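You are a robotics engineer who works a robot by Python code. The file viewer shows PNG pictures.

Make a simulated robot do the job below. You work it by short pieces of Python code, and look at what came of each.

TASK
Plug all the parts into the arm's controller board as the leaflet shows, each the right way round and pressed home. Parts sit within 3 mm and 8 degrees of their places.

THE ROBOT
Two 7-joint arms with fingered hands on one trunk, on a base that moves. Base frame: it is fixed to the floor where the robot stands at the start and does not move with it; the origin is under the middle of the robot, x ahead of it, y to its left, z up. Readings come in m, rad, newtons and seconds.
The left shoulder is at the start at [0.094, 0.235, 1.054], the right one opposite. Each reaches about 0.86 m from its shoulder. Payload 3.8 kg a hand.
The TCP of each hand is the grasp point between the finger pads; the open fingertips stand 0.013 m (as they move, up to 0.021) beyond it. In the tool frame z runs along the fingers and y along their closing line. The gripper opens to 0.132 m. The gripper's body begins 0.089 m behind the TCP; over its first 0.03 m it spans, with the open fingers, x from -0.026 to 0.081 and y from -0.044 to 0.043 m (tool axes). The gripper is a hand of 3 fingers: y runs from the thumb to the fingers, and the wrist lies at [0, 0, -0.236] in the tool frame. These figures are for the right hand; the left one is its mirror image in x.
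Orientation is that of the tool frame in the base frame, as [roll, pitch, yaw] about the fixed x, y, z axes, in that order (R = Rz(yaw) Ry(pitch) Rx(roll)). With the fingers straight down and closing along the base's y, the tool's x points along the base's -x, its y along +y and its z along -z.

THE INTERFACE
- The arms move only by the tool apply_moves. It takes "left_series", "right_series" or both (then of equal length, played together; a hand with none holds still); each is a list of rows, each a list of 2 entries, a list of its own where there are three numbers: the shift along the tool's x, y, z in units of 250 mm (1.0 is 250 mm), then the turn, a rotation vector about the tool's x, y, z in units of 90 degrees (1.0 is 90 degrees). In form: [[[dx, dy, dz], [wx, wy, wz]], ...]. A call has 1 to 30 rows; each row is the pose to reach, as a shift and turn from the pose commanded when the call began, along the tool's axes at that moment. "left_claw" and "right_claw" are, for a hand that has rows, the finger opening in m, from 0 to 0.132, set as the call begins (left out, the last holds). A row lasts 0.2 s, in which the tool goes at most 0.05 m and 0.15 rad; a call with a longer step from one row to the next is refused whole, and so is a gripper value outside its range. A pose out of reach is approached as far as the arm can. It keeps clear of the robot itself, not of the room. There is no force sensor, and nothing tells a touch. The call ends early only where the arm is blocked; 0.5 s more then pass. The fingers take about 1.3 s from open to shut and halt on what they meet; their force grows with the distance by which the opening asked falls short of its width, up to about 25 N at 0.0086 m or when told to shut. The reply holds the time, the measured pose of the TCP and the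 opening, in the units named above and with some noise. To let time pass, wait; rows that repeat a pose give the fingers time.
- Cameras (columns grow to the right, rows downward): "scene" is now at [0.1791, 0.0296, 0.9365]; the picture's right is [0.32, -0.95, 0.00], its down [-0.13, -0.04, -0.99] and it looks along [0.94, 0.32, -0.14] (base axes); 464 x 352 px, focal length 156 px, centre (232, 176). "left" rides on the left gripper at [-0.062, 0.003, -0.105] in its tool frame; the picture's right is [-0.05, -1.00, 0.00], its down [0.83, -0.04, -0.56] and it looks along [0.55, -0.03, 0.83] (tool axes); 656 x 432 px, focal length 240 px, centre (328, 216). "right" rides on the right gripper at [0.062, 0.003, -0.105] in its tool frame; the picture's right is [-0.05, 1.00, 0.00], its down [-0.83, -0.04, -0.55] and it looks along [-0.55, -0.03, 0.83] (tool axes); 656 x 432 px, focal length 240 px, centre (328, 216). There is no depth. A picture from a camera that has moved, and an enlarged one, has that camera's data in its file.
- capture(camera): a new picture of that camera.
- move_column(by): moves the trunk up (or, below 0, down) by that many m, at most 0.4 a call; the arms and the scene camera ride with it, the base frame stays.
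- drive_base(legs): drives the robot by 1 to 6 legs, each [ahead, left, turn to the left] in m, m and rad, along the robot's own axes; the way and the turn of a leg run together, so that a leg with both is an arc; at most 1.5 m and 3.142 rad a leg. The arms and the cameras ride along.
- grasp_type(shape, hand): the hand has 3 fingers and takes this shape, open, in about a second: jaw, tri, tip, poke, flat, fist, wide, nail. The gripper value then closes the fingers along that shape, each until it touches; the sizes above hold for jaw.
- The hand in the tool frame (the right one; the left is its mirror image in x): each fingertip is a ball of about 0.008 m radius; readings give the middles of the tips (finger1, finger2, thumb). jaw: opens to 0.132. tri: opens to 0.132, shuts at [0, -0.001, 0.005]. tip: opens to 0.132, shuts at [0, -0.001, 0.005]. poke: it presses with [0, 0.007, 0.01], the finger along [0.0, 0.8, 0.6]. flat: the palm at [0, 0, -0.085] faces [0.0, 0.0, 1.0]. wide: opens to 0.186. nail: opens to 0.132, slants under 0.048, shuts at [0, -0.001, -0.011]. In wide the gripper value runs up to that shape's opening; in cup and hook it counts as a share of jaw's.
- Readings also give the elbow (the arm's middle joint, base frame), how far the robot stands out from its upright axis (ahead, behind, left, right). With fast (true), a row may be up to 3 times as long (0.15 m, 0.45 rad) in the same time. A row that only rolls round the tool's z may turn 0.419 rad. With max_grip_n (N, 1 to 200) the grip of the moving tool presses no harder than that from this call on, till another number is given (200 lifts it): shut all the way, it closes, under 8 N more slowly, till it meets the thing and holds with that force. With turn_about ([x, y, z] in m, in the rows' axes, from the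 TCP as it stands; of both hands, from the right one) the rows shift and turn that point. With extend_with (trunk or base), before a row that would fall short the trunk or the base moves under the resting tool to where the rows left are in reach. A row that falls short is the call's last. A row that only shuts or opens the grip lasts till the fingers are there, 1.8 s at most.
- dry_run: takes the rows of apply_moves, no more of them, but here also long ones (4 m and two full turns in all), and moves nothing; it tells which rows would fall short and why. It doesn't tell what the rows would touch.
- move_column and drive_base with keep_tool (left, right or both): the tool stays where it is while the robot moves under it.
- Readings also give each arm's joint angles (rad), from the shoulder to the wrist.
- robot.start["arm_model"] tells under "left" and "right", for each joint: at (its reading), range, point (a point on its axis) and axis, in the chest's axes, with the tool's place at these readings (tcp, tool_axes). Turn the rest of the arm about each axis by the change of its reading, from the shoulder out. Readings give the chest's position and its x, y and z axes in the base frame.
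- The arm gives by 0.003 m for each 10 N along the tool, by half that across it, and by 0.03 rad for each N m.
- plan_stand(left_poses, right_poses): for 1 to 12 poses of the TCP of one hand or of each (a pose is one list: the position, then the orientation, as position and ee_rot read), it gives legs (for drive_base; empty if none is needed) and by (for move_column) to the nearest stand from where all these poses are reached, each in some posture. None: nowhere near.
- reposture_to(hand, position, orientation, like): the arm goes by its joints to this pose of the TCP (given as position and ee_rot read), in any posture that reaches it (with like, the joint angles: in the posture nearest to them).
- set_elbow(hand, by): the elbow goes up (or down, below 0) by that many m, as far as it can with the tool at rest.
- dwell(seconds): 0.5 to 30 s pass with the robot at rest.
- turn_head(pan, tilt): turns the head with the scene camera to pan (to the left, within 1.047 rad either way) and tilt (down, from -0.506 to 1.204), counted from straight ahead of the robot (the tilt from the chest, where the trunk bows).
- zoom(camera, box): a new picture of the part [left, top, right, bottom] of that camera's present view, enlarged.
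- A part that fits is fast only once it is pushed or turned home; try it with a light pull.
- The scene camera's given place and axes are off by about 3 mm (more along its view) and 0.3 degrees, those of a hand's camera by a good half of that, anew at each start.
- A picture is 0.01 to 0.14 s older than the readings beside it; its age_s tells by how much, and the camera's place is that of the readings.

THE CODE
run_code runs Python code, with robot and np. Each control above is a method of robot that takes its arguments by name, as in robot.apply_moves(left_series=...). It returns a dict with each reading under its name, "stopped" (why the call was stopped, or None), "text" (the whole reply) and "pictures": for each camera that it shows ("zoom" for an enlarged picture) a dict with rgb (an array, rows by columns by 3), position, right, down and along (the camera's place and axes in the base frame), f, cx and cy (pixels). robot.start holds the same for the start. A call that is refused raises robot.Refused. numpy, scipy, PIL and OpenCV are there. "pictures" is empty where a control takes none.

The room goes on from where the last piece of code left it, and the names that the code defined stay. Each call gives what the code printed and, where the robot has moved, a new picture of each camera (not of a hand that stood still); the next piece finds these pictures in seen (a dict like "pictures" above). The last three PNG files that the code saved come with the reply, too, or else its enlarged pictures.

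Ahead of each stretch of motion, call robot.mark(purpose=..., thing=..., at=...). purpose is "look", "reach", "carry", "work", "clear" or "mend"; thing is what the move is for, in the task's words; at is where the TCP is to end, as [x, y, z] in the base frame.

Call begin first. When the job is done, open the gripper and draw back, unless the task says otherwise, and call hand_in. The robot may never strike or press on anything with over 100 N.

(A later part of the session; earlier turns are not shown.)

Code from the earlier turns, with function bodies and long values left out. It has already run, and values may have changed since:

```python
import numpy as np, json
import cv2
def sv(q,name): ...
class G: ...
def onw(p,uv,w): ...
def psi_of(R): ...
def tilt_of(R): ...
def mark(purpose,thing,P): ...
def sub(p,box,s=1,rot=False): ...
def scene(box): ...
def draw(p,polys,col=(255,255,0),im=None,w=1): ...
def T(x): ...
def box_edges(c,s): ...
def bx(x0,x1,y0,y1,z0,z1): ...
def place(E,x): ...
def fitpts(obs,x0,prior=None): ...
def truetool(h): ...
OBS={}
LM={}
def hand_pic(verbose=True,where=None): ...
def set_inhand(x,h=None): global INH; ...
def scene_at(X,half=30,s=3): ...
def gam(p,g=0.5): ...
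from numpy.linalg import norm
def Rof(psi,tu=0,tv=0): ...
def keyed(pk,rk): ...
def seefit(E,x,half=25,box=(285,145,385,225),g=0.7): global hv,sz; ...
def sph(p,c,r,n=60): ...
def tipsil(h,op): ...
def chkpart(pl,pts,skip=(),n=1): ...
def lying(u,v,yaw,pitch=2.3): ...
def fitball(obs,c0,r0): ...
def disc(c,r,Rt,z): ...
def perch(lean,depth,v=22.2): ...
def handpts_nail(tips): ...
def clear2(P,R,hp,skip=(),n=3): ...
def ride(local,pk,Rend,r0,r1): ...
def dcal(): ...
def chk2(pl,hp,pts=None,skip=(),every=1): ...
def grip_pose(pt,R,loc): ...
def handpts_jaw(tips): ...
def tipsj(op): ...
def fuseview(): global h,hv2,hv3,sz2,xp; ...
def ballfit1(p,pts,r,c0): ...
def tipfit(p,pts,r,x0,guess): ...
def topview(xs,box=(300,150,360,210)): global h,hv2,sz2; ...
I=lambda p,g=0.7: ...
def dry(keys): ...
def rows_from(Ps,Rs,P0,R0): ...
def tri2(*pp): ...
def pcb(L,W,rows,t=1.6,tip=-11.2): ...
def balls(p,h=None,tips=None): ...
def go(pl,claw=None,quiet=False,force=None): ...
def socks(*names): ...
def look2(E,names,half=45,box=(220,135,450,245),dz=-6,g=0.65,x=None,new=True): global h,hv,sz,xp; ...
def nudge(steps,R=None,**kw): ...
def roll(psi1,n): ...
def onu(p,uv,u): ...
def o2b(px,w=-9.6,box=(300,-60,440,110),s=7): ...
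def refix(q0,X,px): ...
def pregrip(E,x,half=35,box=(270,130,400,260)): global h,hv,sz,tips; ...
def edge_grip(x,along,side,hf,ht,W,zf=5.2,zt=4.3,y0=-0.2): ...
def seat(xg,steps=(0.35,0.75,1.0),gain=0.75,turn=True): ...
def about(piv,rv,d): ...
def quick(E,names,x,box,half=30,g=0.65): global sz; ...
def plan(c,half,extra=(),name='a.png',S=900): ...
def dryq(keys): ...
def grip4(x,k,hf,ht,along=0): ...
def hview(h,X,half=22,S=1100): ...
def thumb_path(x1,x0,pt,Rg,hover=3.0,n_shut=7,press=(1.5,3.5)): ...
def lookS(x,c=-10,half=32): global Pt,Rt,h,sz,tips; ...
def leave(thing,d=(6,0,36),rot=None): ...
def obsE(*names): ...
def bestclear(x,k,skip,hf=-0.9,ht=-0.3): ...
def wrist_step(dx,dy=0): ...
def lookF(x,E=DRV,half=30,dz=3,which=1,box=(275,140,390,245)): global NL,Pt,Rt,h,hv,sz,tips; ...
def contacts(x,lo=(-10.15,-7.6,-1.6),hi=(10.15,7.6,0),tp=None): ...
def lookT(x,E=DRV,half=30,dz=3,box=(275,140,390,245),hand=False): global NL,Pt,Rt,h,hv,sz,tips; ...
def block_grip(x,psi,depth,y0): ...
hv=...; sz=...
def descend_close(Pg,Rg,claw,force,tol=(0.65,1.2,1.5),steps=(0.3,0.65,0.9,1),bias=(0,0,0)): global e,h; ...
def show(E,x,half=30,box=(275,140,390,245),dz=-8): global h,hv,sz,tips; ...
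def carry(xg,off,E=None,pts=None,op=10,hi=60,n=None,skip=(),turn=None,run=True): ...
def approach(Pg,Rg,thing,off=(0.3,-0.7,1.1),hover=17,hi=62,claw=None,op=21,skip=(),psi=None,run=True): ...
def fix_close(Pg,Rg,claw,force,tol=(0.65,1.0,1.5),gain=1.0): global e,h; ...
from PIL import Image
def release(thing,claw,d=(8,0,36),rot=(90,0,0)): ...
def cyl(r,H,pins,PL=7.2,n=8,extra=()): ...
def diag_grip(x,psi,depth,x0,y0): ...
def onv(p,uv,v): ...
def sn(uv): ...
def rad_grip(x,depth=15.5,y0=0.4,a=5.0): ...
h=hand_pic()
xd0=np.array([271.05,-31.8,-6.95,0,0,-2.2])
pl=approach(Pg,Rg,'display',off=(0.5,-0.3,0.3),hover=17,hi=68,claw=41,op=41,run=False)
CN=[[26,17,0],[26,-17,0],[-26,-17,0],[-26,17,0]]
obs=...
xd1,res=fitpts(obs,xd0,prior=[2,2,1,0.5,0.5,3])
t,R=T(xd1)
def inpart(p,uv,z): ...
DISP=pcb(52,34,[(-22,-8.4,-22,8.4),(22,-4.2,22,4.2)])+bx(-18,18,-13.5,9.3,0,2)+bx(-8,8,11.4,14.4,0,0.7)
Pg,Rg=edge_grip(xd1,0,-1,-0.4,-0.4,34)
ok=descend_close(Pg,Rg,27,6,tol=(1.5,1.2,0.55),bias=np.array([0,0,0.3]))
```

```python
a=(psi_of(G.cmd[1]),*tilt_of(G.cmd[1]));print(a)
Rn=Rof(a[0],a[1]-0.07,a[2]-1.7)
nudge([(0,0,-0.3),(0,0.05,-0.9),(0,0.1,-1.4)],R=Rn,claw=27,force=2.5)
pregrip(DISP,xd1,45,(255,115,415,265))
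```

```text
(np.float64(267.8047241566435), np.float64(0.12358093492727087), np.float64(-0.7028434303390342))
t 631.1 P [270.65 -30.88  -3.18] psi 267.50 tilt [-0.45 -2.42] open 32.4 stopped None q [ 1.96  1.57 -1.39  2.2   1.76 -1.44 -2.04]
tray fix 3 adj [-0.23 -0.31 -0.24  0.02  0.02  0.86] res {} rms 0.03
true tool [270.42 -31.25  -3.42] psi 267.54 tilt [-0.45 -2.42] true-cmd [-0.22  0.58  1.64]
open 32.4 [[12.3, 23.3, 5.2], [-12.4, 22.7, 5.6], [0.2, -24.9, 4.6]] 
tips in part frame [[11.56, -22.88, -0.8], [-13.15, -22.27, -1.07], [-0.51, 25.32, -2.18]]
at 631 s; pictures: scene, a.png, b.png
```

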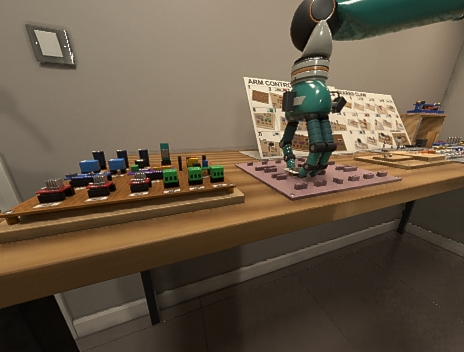

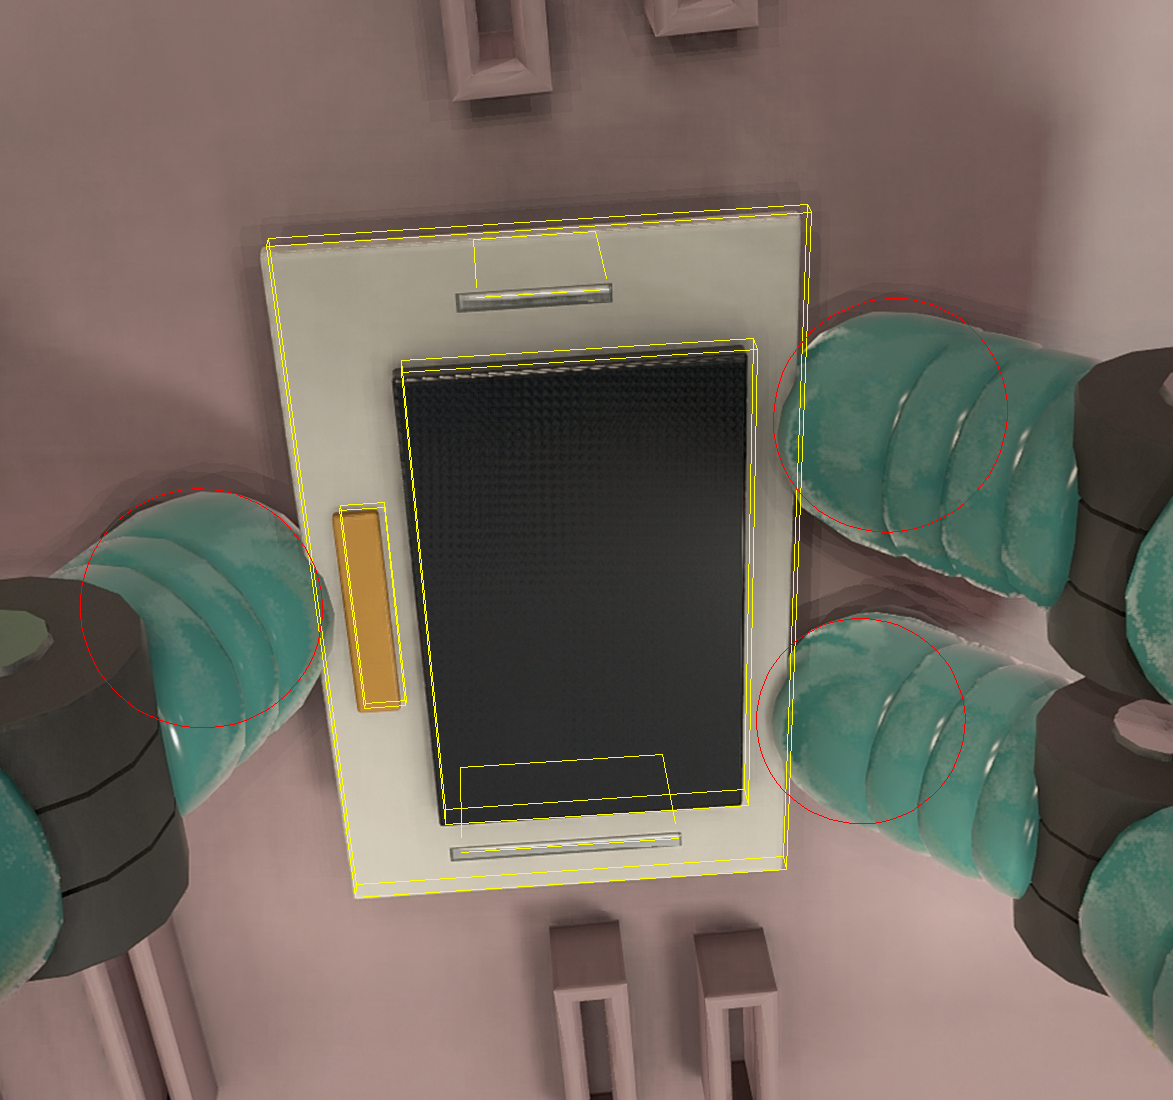

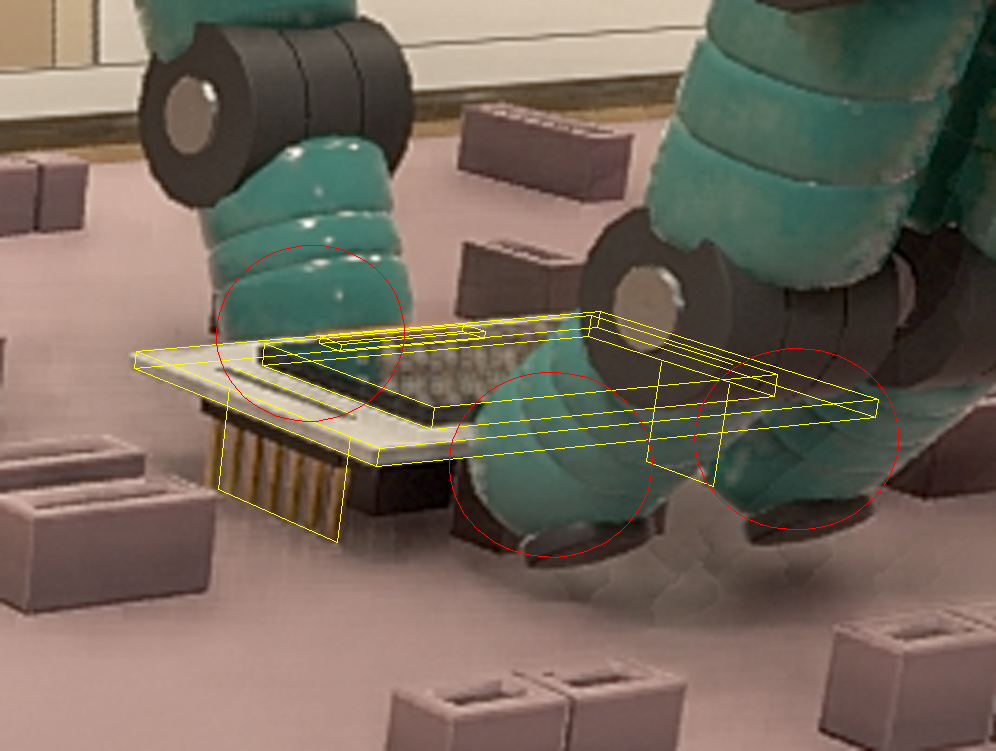

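```python
obs=[(hv,CN,[(261,255),(803,218),(781,869),(355,898)])]
xd2,res=fitpts(obs,xd1,prior=[2,2,0.1,0.2,0.2,3]);print(xd2.round(2),np.round(res,2));set_inhand(xd2,h)
mark('carry','display',[68,22,38])
nudge([(0,0,0.2),(0,0,1.2),(0,0,4),(0,0,9),(0,0,15)],claw=27,force=6)
xp=show(DISP,None,45,(255,115,415,265),dz=-6)
```

```text
[270.82 -31.5   -6.99  -0.    -0.23  -2.19] [-0.1  -0.11  0.09 -0.09  0.18  0.13 -0.16  0.19 -0.02  0.03 -0.13 -0.   -0.17  0.01]
in hand [0.44 0.08 3.57]
t 632.5 P [269.87 -29.29  11.52] psi 267.61 tilt [-0.4 -2.6] open 30.8 stopped None q [ 1.98  1.58 -1.37  2.19  1.79 -1.47 -2.04]
tray fix 3 adj [ 0.91 -1.04 -1.06 -0.27 -0.88  0.36] res {} rms 0.02
true tool [270.87 -30.39  10.41] psi 267.63 tilt [-0.34 -2.61] true-cmd [0.23 1.44 0.47]
open 30.8 [[12.3, 23.3, 5.2], [-12.4, 22.7, 5.6], [0.0, -24.0, 4.2]]
drawn at [271.28 -30.65   6.84  -0.19  -0.33  -2.1 ]
at 633 s; pictures: scene, right, a.png, b.png
```

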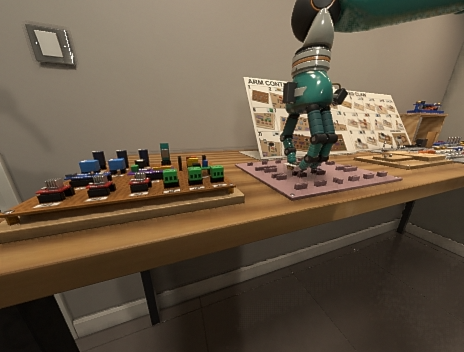

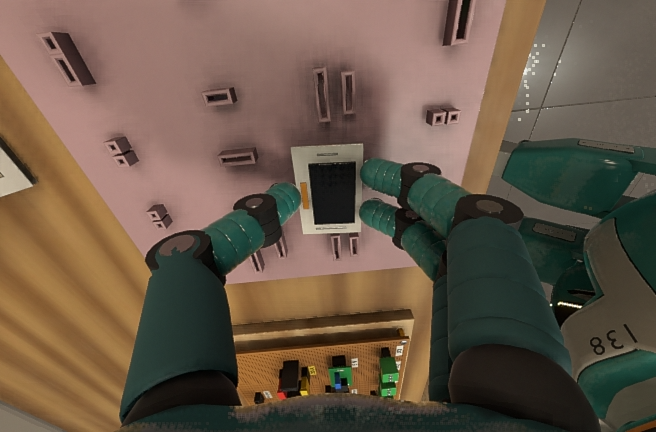

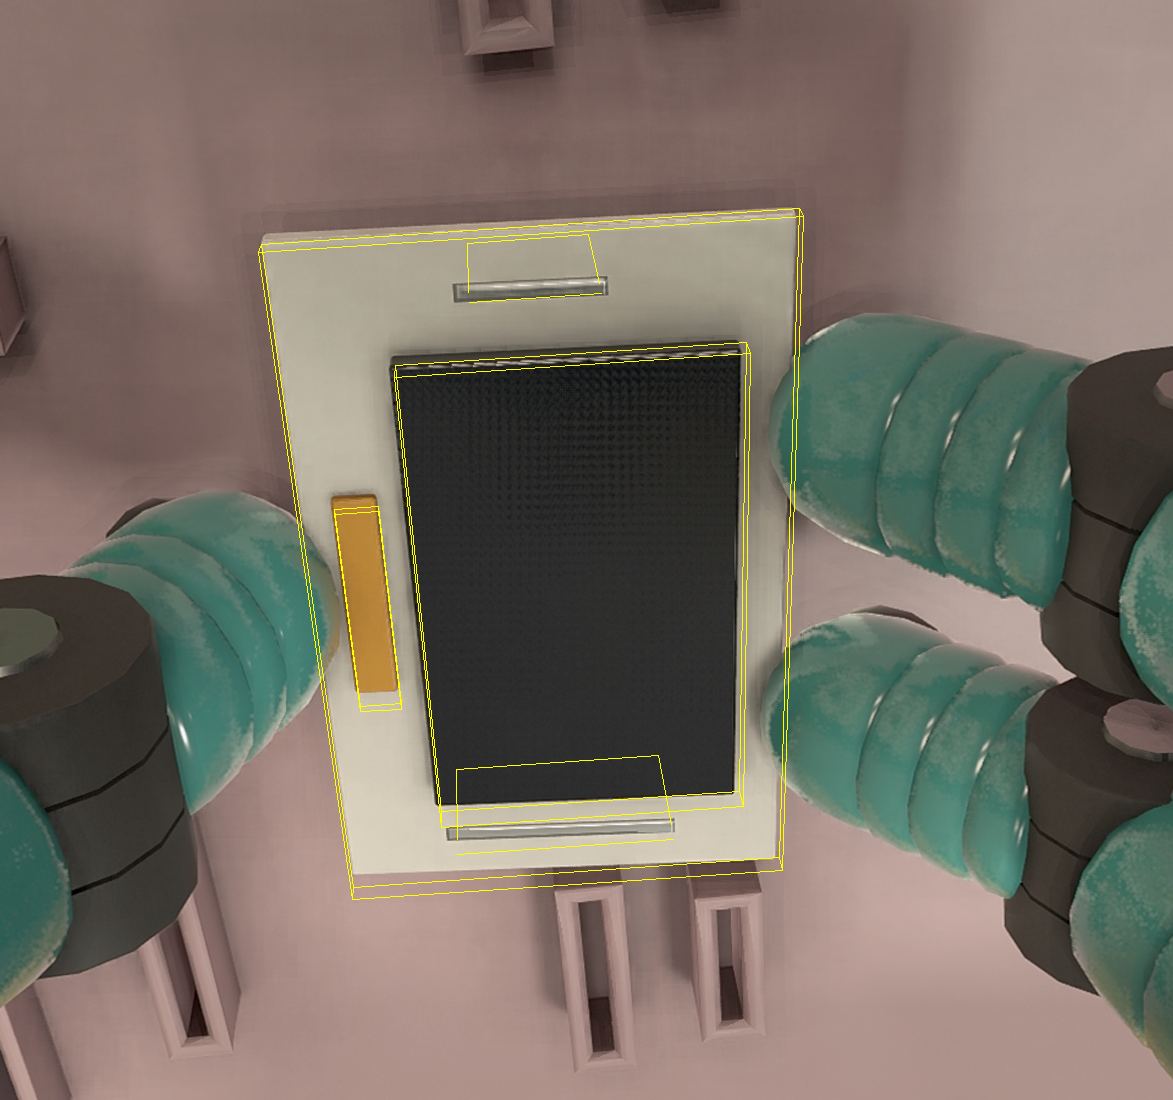

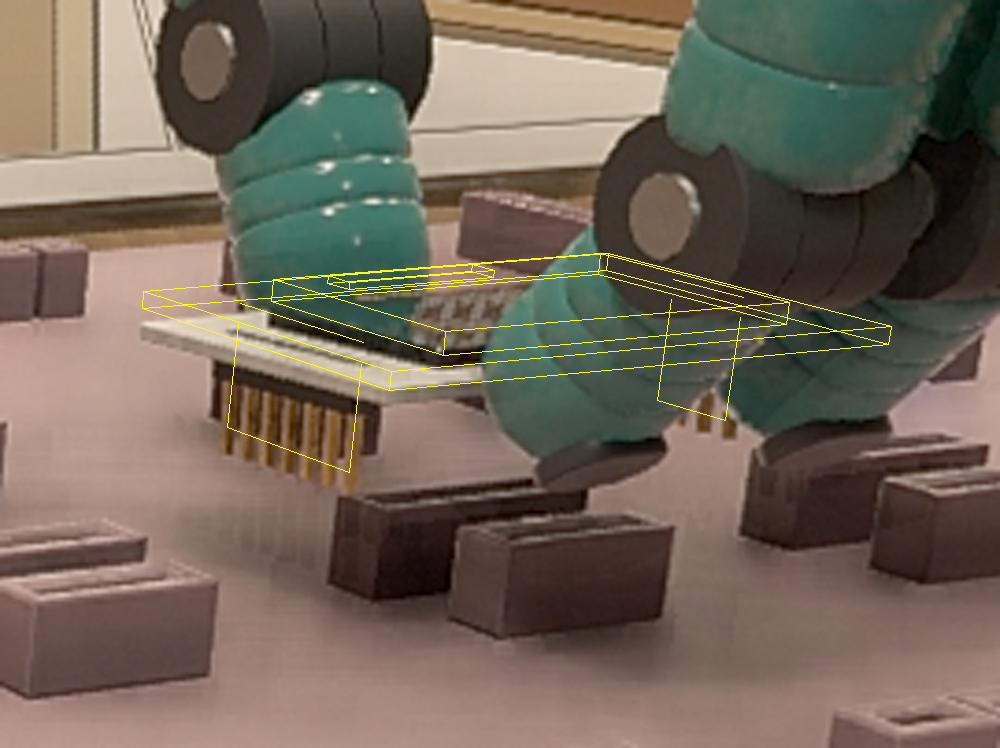

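```python
hv1=hv;sz1=sz;h1_=h
obs=[(hv,CN,[(262,242),(799,215),(778,858),(355,874)]),(sz,[[-26,17,0],[-26,-17,0]],[(141,323),(386,388)])]
xd3,res=fitpts(obs,xp,prior=[3,3,3,5,5,3]);print(xd3.round(2),np.round(res,2))
xd3h,res=fitpts(obs[:1],xp,prior=[5,5,5,8,8,5]);print(xd3h.round(2),np.round(res,2))
Pt,Rt=truetool(h);tp=np.array([[11.9,23,5.3],[-12,23,5.3],[0,-24,3.6]])
for x in (xd3,xd3h):
    t,R=T(x);print(((tp@Rt.T+Pt-t)@R).round(2).tolist())
h=hand_pic();hv=sub(h,(255,115,415,265),1100/150/6)
d=np.abs(hv['rgb'].astype(int)-hv1['rgb'].astype(int)).max(2);Image.fromarray(np.clip(d*4,0,255).astype(np.uint8)).save('a.png')
z=sub(h,(275,170,320,225),3);sv(gam(z,0.7),'b.png')
z=sub(h,(345,150,400,235),2);sv(gam(z,0.7),'c.png')
```

```text
[271.28 -30.52   5.    -2.82  -1.31  -2.18] [-0.06 -0.03  0.12 -0.03 -0.02  0.12 -0.19  0.16 -0.03  0.1   0.18  0.09 -0.    0.01 -0.09 -0.08 -0.03 -0.  ]
[271.08 -30.55   4.49  -3.11  -1.24  -2.04] [ 0.01  0.02 -0.   -0.01  0.02  0.   -0.03 -0.01 -0.01  0.   -0.07 -0.05 -0.02  0.  ]
[[11.41, -23.16, -0.28], [-12.48, -23.11, 0.37], [-0.34, 23.86, 1.9]]
[[11.56, -23.18, 0.12], [-12.33, -23.06, 0.74], [-0.06, 23.86, 2.52]]
tray fix 3 adj [ 0.92 -1.04 -1.02 -0.28 -0.87  0.36] res {} rms 0.02
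true tool [270.88 -30.38  10.44] psi 267.63 tilt [-0.35 -2.61] true-cmd [0.23 1.45 0.5 ]
at 633 s; pictures: a.png, b.png, c.png
```

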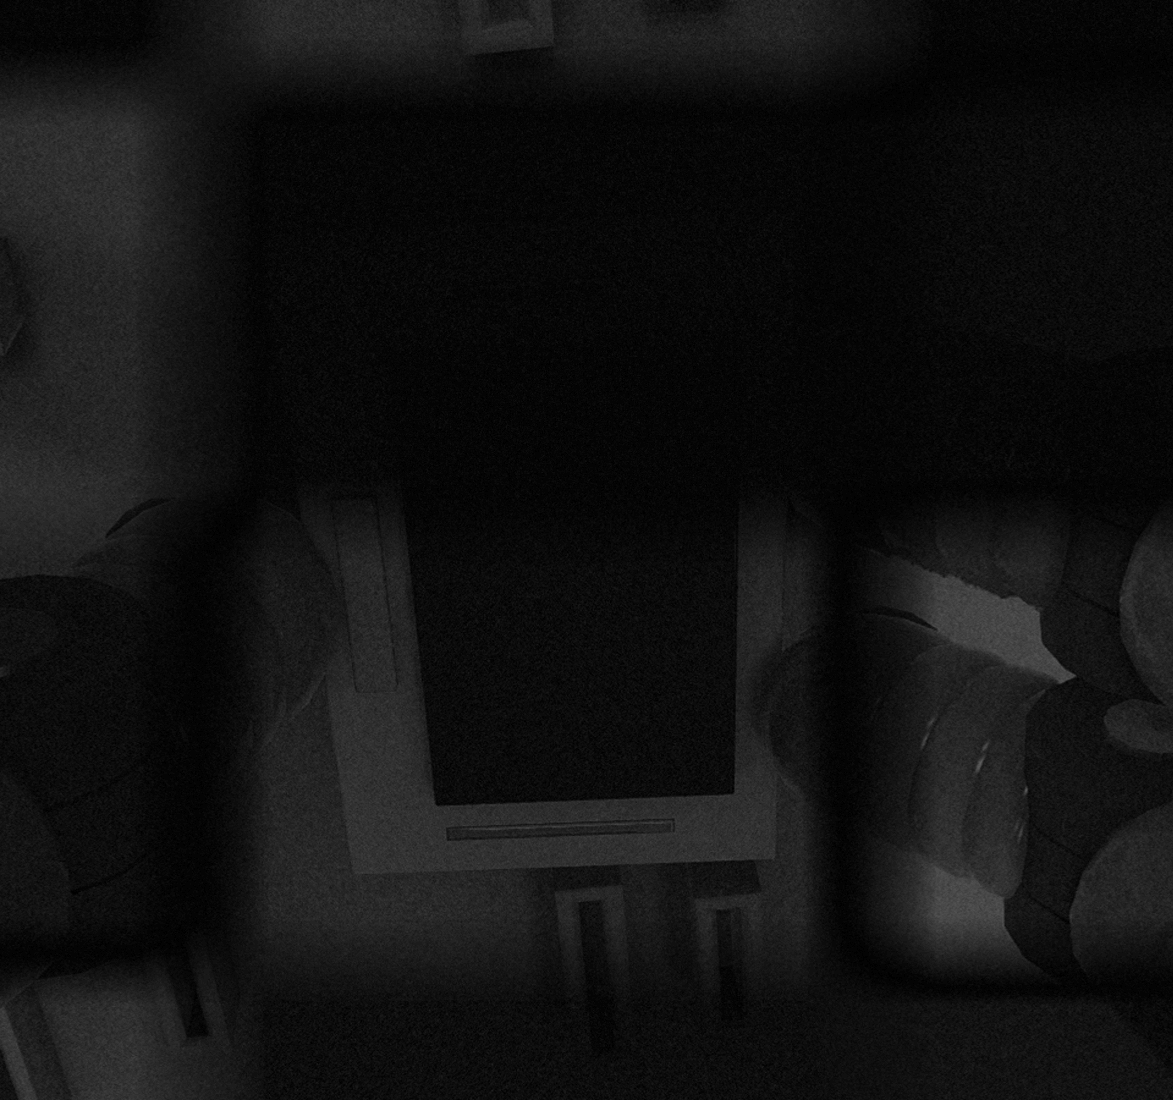

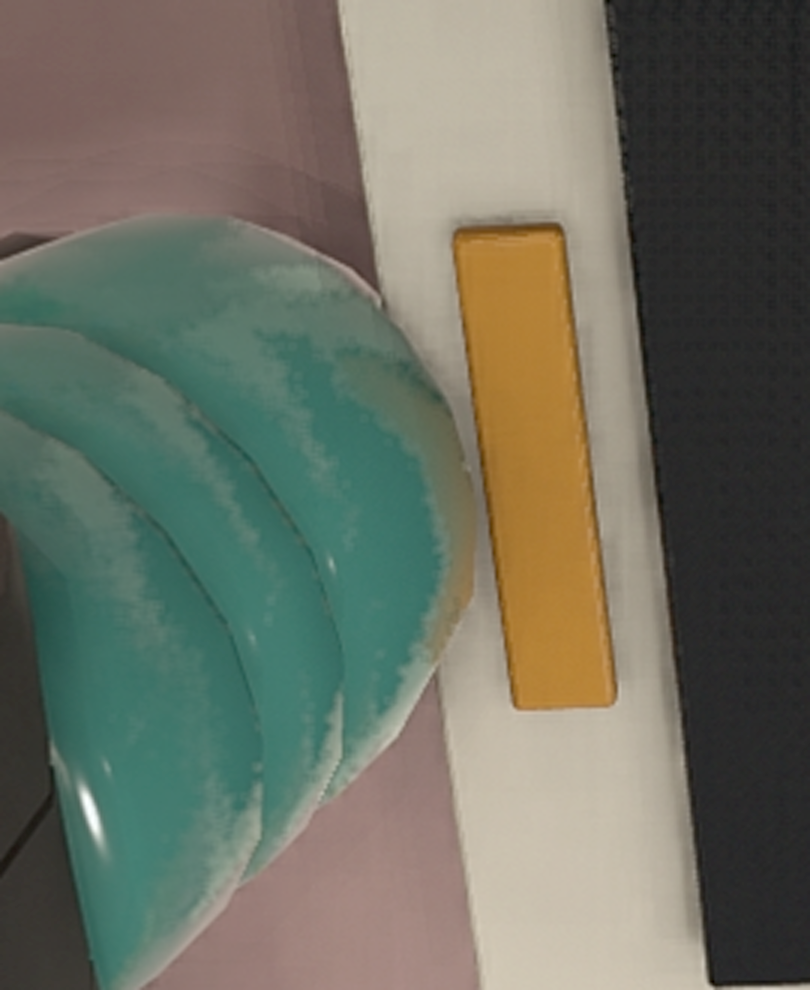

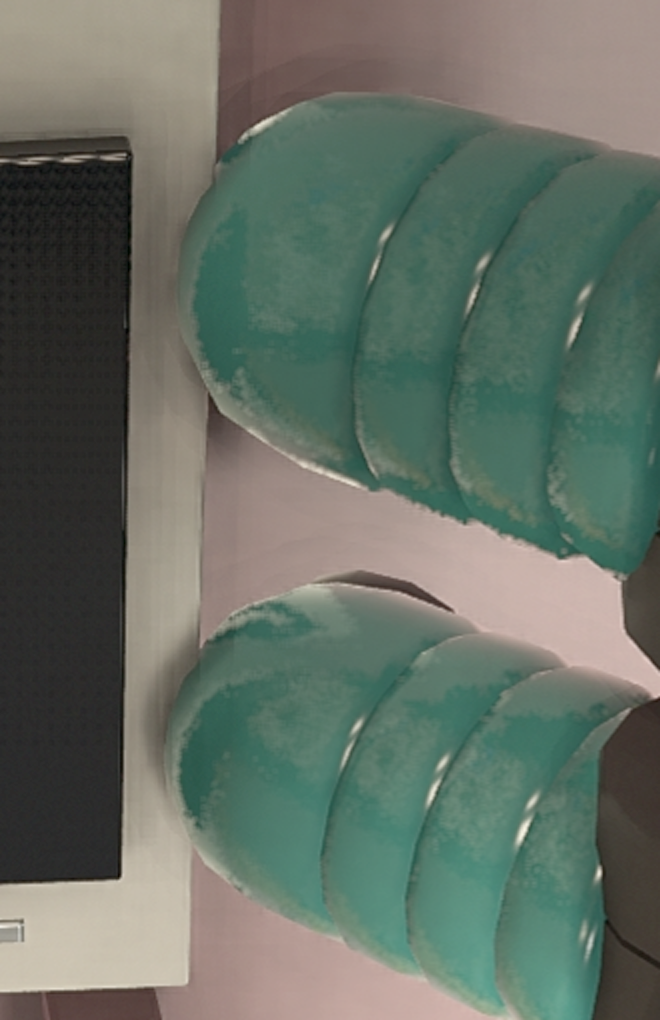

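```python
r=robot.dwell(seconds=2.0);print(r['text'][:200])
h=hand_pic();hv=sub(h,(255,115,415,265),1100/150/6)
draw(gam(hv,0.7),place(DISP,xd3)).save('a.png')
a_=cv2.GaussianBlur(gam(hv,0.7)['rgb'],(0,0),1).astype(float).mean(2);b_=cv2.GaussianBlur(gam(hv1,0.7)['rgb'],(0,0),1).astype(float).mean(2)
for nm,(x0,y0,x1,y1) in dict(flex=(325,470,420,720),scrL=(420,770,760,850),scrR=(380,330,760,400)).items():
    print(nm,cv2.phaseCorrelate(b_[y0:y1,x0:x1].copy(),a_[y0:y1,x0:x1].copy(),cv2.createHanningWindow((x1-x0,y1-y0),cv2.CV_64F)))
```

```text
time_s: 634.5
left_position: [0.7369, 0.7933, 1.042]
left_ee_rot: [-3.141, 0.0, 2.974]
left_opening: 0.132
left_shape: jaw
left_fingertips: [[-0.0121, 0.0744, 0.0046], [0.0122, 0.074, 0.0055], [0.0, -
tray fix 3 adj [ 0.92 -1.14 -1.21 -0.28 -0.94  0.19] res {} rms 0.03
true tool [270.88 -30.48  10.24] psi 267.62 tilt [-0.34 -2.61] true-cmd [0.24 1.35 0.3 ]
flex ((-0.006004793636812167, -0.044147179378668966), 0.9087167902173431)
scrL ((-0.03532388490415883, 0.0025501413872675016), 0.8968206165557487)
scrR ((-0.03238083801377911, -0.03922681287104979), 0.8917031443891118)
at 635 s; pictures: scene, a.png
```

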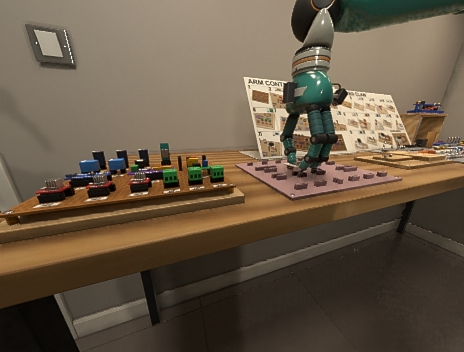

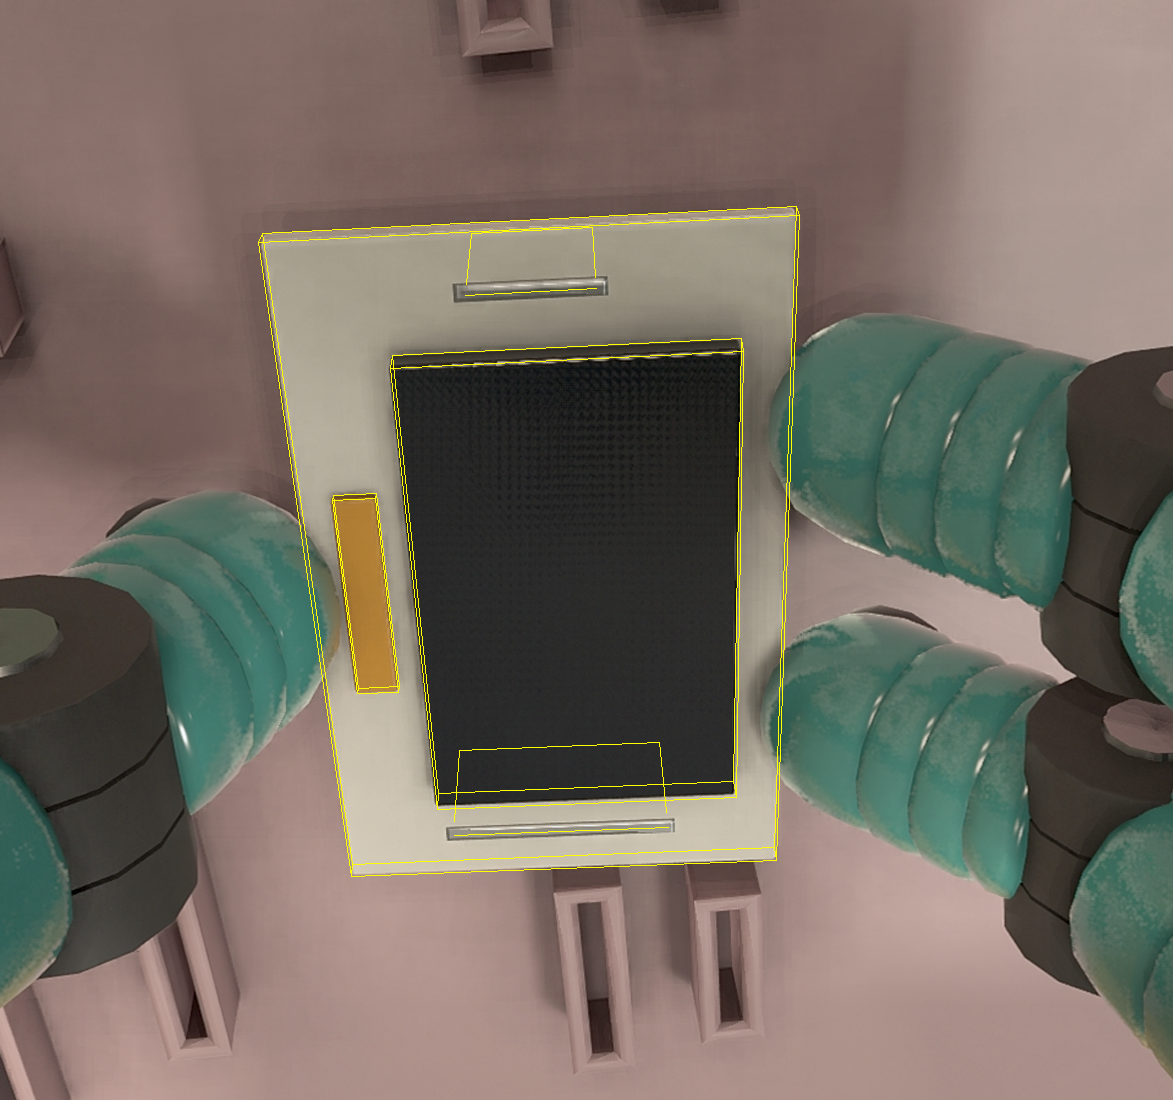

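```python
set_inhand(xd3,h1_)
for k in [k for k in OBS if k.startswith('disp.')]: OBS.pop(k)
DP=[[x,y,-11.2] for x,y in ((-22,-8.4),(-22,8.4),(22,-4.2),(22,4.2))]+[[x,y,-1.6] for x in (-26,26) for y in (-17,17)]
xg=np.array([68.03,22.1,39.6,0,0,0])
pl=carry(xg,(0.0,0.7,1.5),pts=DP,op=31,hi=64,run=False);print(pl[0].round(0),tilt_of(pl[1][-1]))
go(pl)
look2(DISP,('sdispL','sdispR'),45,(270,120,400,260),dz=-10)
```

```text
in hand [ 0.44 -0.13  5.41]
rows 16 max step 31.7 mm 0.005 rad
0 [269.8 -30.2  15.5] [(14.4, 'hD1b', 'f2n'), (18.3, 'tray', 'thn')] (12.7, 'hD1a')
3 [244.8 -23.7  50.2] [(44.7, 'h2', 'thn'), (46.2, 'hD0b', 'f2n')] (43.0, 'hD0a')
6 [175.3  -5.5  63.5] [(62.5, 'hD0a', 'f1n'), (64.0, 'h1', 'thn')] (59.8, 'h2')
9 [92.2 16.3 63.8] [(29.0, 'sdispR', 'th'), (29.1, 'buck.2', 'f2n')] (26.6, 'yellow')
12 [68.9 22.3 54.8] [(22.3, 'yellow', 'f1n'), (22.5, 'sdispL', 'f2')] (14.7, 'sdispL')
15 [68.  22.6 43.8] [(12.4, 'yellow', 'f1'), (12.9, 'sdispL', 'f2')] (3.7, 'sdispL')
every row is in reach
right fingertips at the last pose, as now bent (base frame): [[0.66, 0.346, 0.884], [0.664, 0.37, 
[[270. -32.  15.]
 [267. -31.  25.]
 [259. -29.  37.]
 [245. -25.  50.]
 [227. -20.  58.]
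 [204. -14.  61.]
 [175.  -7.  63.]
 [146.   1.  64.]
 [115.   9.  64.]
 [ 92.  15.  64.]
 [ 80.  18.  62.]
 [ 72.  20.  58.]
 [ 69.  21.  55.]
 [ 68.  21.  50.]
 [ 68.  21.  46.]
 [ 68.  21.  44.]] [-1.5526  0.195 ]
t 638.1 P [68.16 22.2  44.52] psi 269.77 tilt [-1.78 -0.03] open 26.4 stopped None q [ 2.18  0.96 -1.37  1.86  1.79 -1.51 -1.75]
board fix nh 2303 dpos [-0.08 -0.86  0.44] drot [ 2.4 -0.3  0.3]
true tool [68.11 21.57 44.94] psi 269.79 tilt [-1.76  0.11] true-cmd [0.37 0.32 1.43]
tips [[11.4, 20.0, 5.2], [-11.6, 21.2, 4.9], [-0.3, -23.3, 4.0]] open 26.4
pred [68.38 21.71 39.52 -0.09  0.21 -0.08]
at 638 s; pictures: scene, right, a.png, b.png
```

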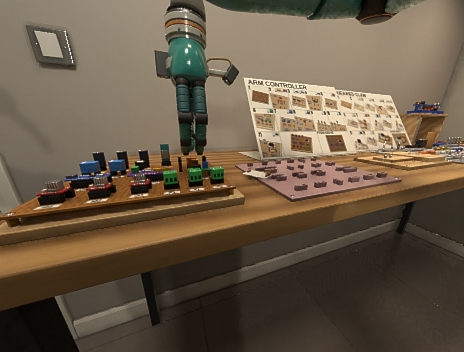

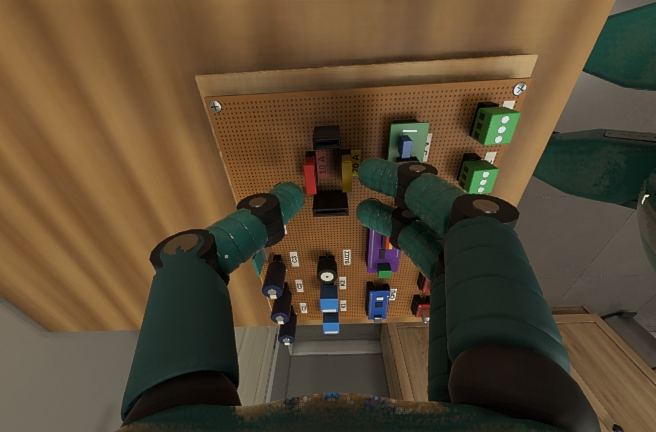

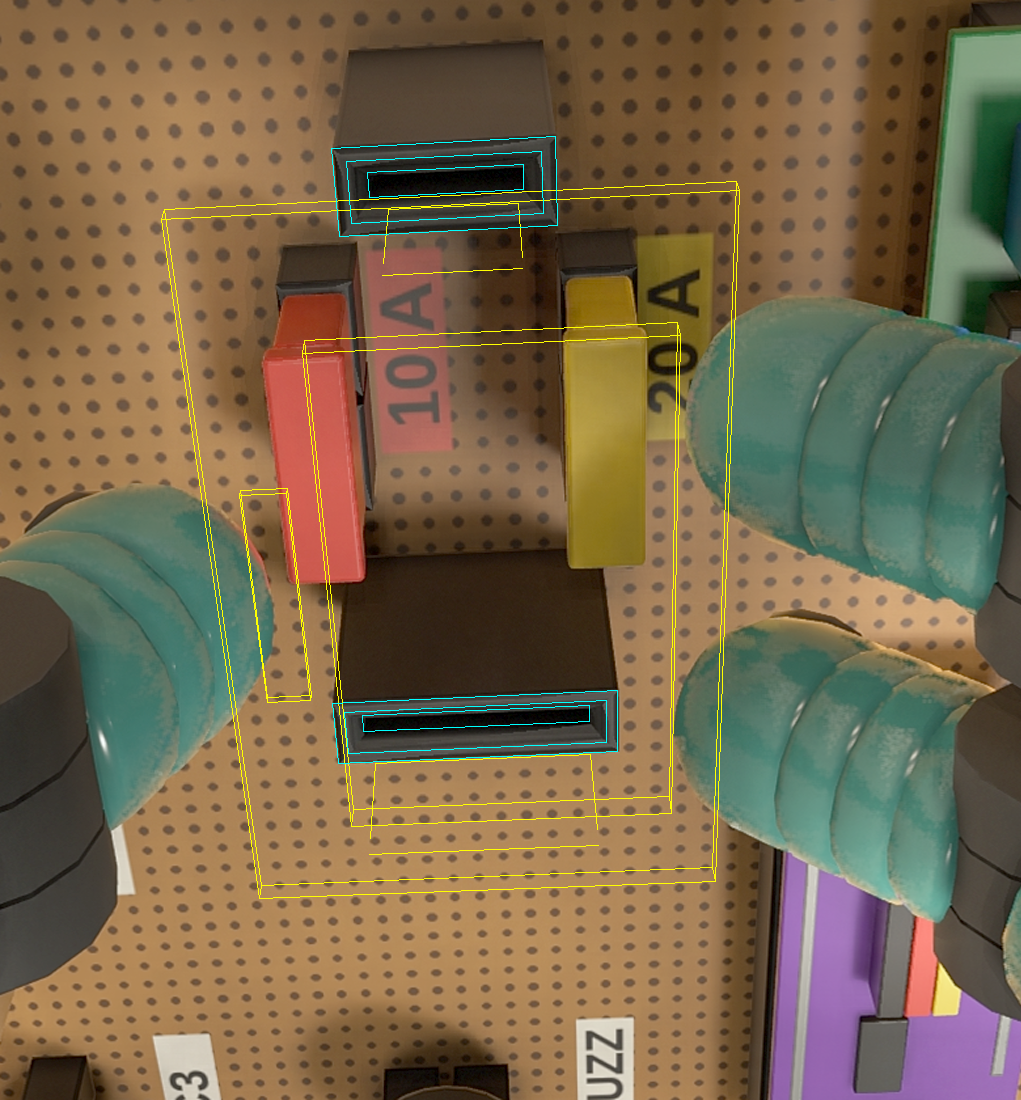

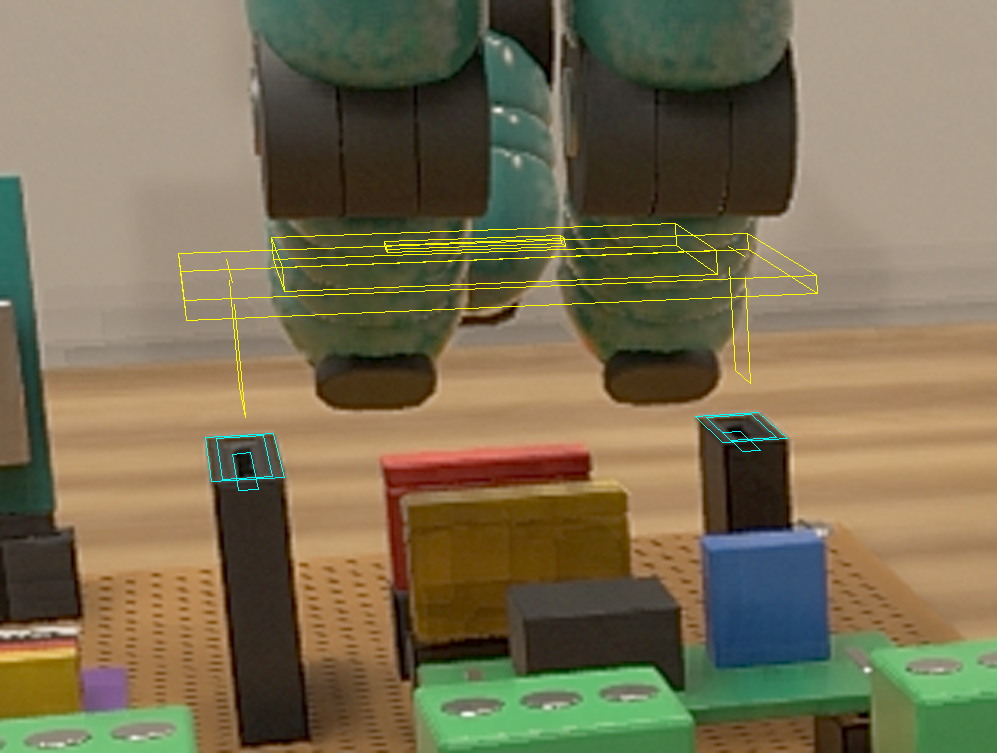

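```python
m=scene([225,150,301,208]);im=Image.fromarray(gam(m,0.7)['rgb']);im=im.resize((im.width*3,im.height*3),Image.LANCZOS);im.save('a.png')
k=G.sb['f']/156
print(onw(G.sb,sn((257,175)),-12).round(1))
s3=scene_at(onw(G.sb,sn((257,175)),-12)[0],45);sv(gam(s3,0.7),'b.png')
```

```text
[[184.5 -15.2 -12. ]]
at 638 s; pictures: a.png, b.png
```

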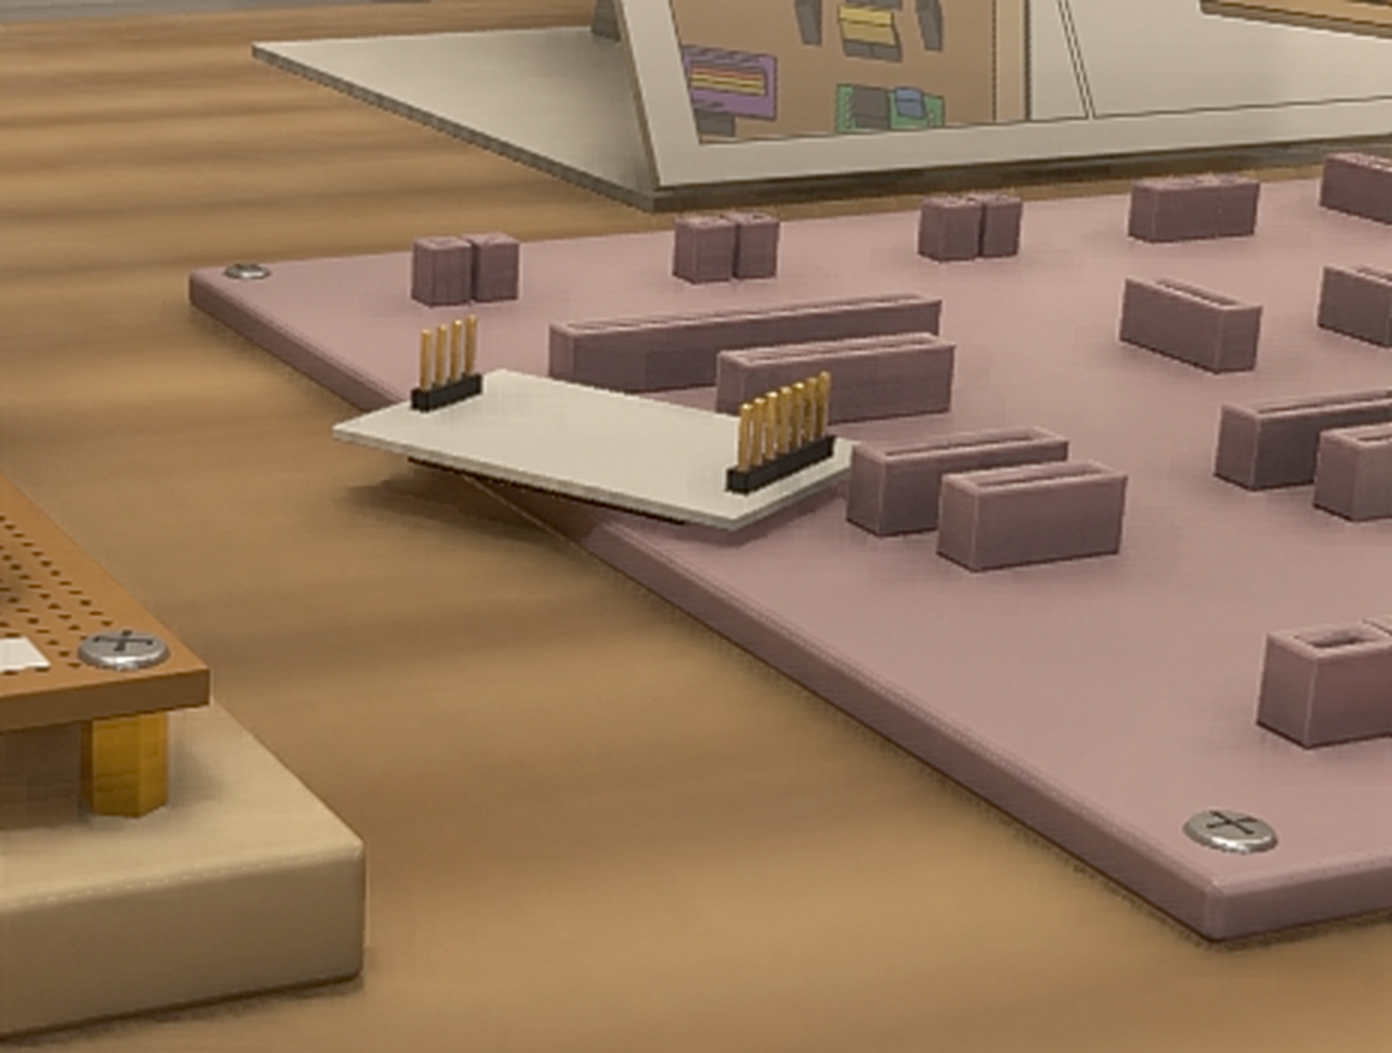

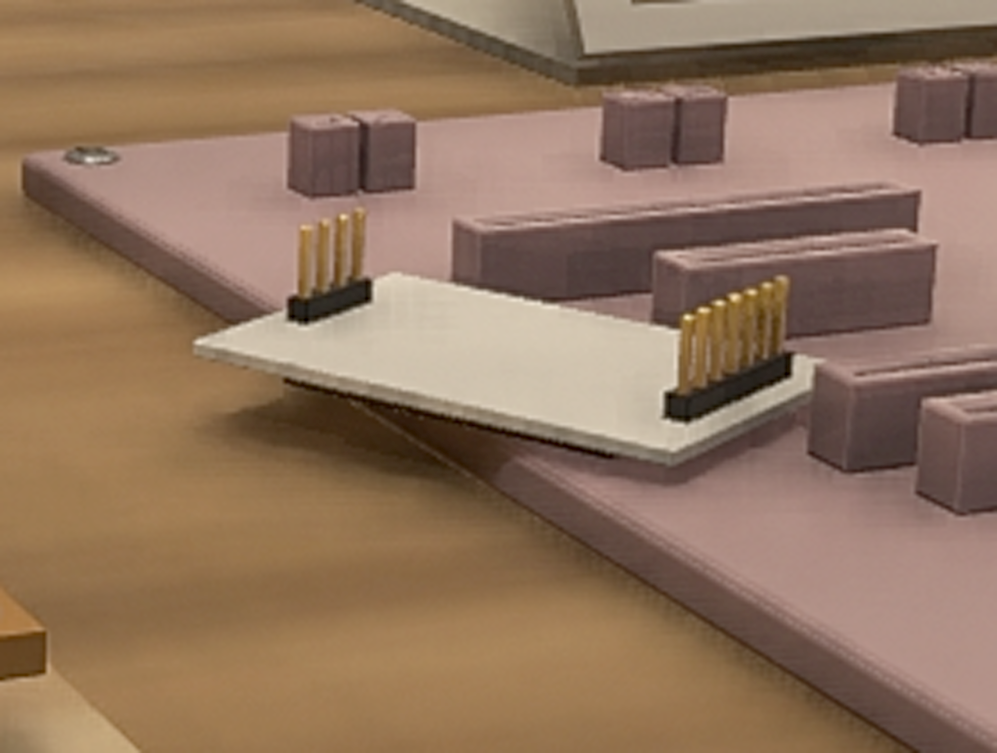

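```python
P4=onw(s3,[(195,341),(394,272),(672,452)],-14.6);print(P4.round(1),norm(P4[0]-P4[1]),norm(P4[0]-P4[2]))
ax=P4[0]-P4[2];yaw=np.degrees(np.arctan2(ax[1],ax[0]));c=(P4[1]+P4[2])/2
x0=np.array([c[0],c[1],-16.2,180,0,yaw]);print(x0)
t,R=T(x0);print((t+R@np.array([26,17,-1.6])).round(1))
sg=1 if norm(t+R@np.array([26,17,-1.6])-P4[0])<10 else -1
obs=[(s3,[[26,17*sg,-1.6],[26,-17*sg,-1.6],[-26,17*sg,-1.6],[22,4.2*sg,-11.2],[22,-4.2*sg,-11.2],[-22,8.4*sg,-11.2],[-22,-8.4*sg,-11.2]],[(195,341),(394,272),(672,452),(305,226),(360,209),(686,314),(781,276)])]
xu,res=fitpts(obs,x0,prior=[20,20,0.05,0.1,0.1,20]);print(sg,xu.round(2),np.round(res,2))
DISPU=DISP+bx(-23.25,-20.75,-9.7,9.7,-4.1,-1.6)+bx(20.75,23.25,-5.5,5.5,-4.1,-1.6)
hb=[e for k in ('hD0a','hD0b','h1','h2','tray') for e in box_edges(OBS[k][0],OBS[k][1]*2)]
draw(s3,hb,col=(0,255,255),im=draw(gam(s3,0.7),place(DISPU,xu))).save('a.png')
print({k:OBS[k] for k in ('h1','h2','board')})
print({k:v for k,v in G.r.items() if k not in('text','pictures')})
```

```text
[[167.   12.9 -14.6]
 [196.7  29.6 -14.6]
 [191.9 -32.7 -14.6]] 34.02468776597628 51.98919587398044
[194.3082  -1.572  -16.2    180.       0.     118.6506]
[196.8  29.4 -14.6]
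-1 [194.45  -1.31 -16.2  179.96   0.03 118.96] [-0.16 -0.06  0.02 -0.03 -0.05 -0.16  0.32 -0.04 -0.2   0.1   0.15  0.06 -0.07  0.14  0.    0.    0.01 -0.06  0.04  0.  ]
{'h1': (array([230.  ,  27.2 , -13.85]), array([26.5 ,  3.1 ,  4.25]), 0), 'h2': (array([230.  ,   7.3 , -13.85]), array([14.3 ,  3.1 ,  4.25]), 0), 'board': (array([ 0.,  0., -1.]), array([112.,  90.,   1.]), 0)}
{'stopped': None, 'time_s': 638.1, 'left_position': [0.737, 0.7933, 1.042], 'left_ee_rot': [-3.141, 0.0, 2.974], 'left_opening': 0.132, 'left_shape': 'jaw', 'left_fingertips': [[-0.0121, 0.0744, 0.0046], [0.0122, 0.074, 0.0055], [0.0, -0.0748, 0.004]], 'left_joint angles': [1.965, 1.696, -0.89, 1.74, -1.223, 2.009, -0.934], 'left_elbow': [0.5321, 0.9675, 1.1425], 'right_position': [0.6846, 0.3537, 0.8891], 'right_ee_rot': [3.141, 0.031, -1.747], 'right_opening': 0.0264, 'right_shape': 'jaw', 'right_fingertips': [[0.0114, 0.02, 0.0052], [-0.0116, 0.0212, 0.0049], [-0.0003, -0.0233, 0.004]], 'right_joint angles': [2.176, 0.956, -1.374, 1.861, 1.794, -1.51, -1.752], 'right_elbow': [0.5509, 0.0772, 1.1293], "right joints allow a turn about the tool's z of": [4.887, -1.222], 'trunk travel left (down, up)': [-0.35, 0.132], 'robot x, y, heading': [0.2306, 0.4905, -0.166], 'stands out': [0.536, 0.28, 0.587, 0.411], 'chest position': [0.2757, 0.4811, 1.0477], 'chest axes': [[0.8612, -0.1474, -0.4864], [0.1687, 0.9857, 0.0], [0.4795, -0.0821, 0.8737]], 'head pan, tilt': [-0.351, 0.298]}
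at 638 s; pictures: a.png
```

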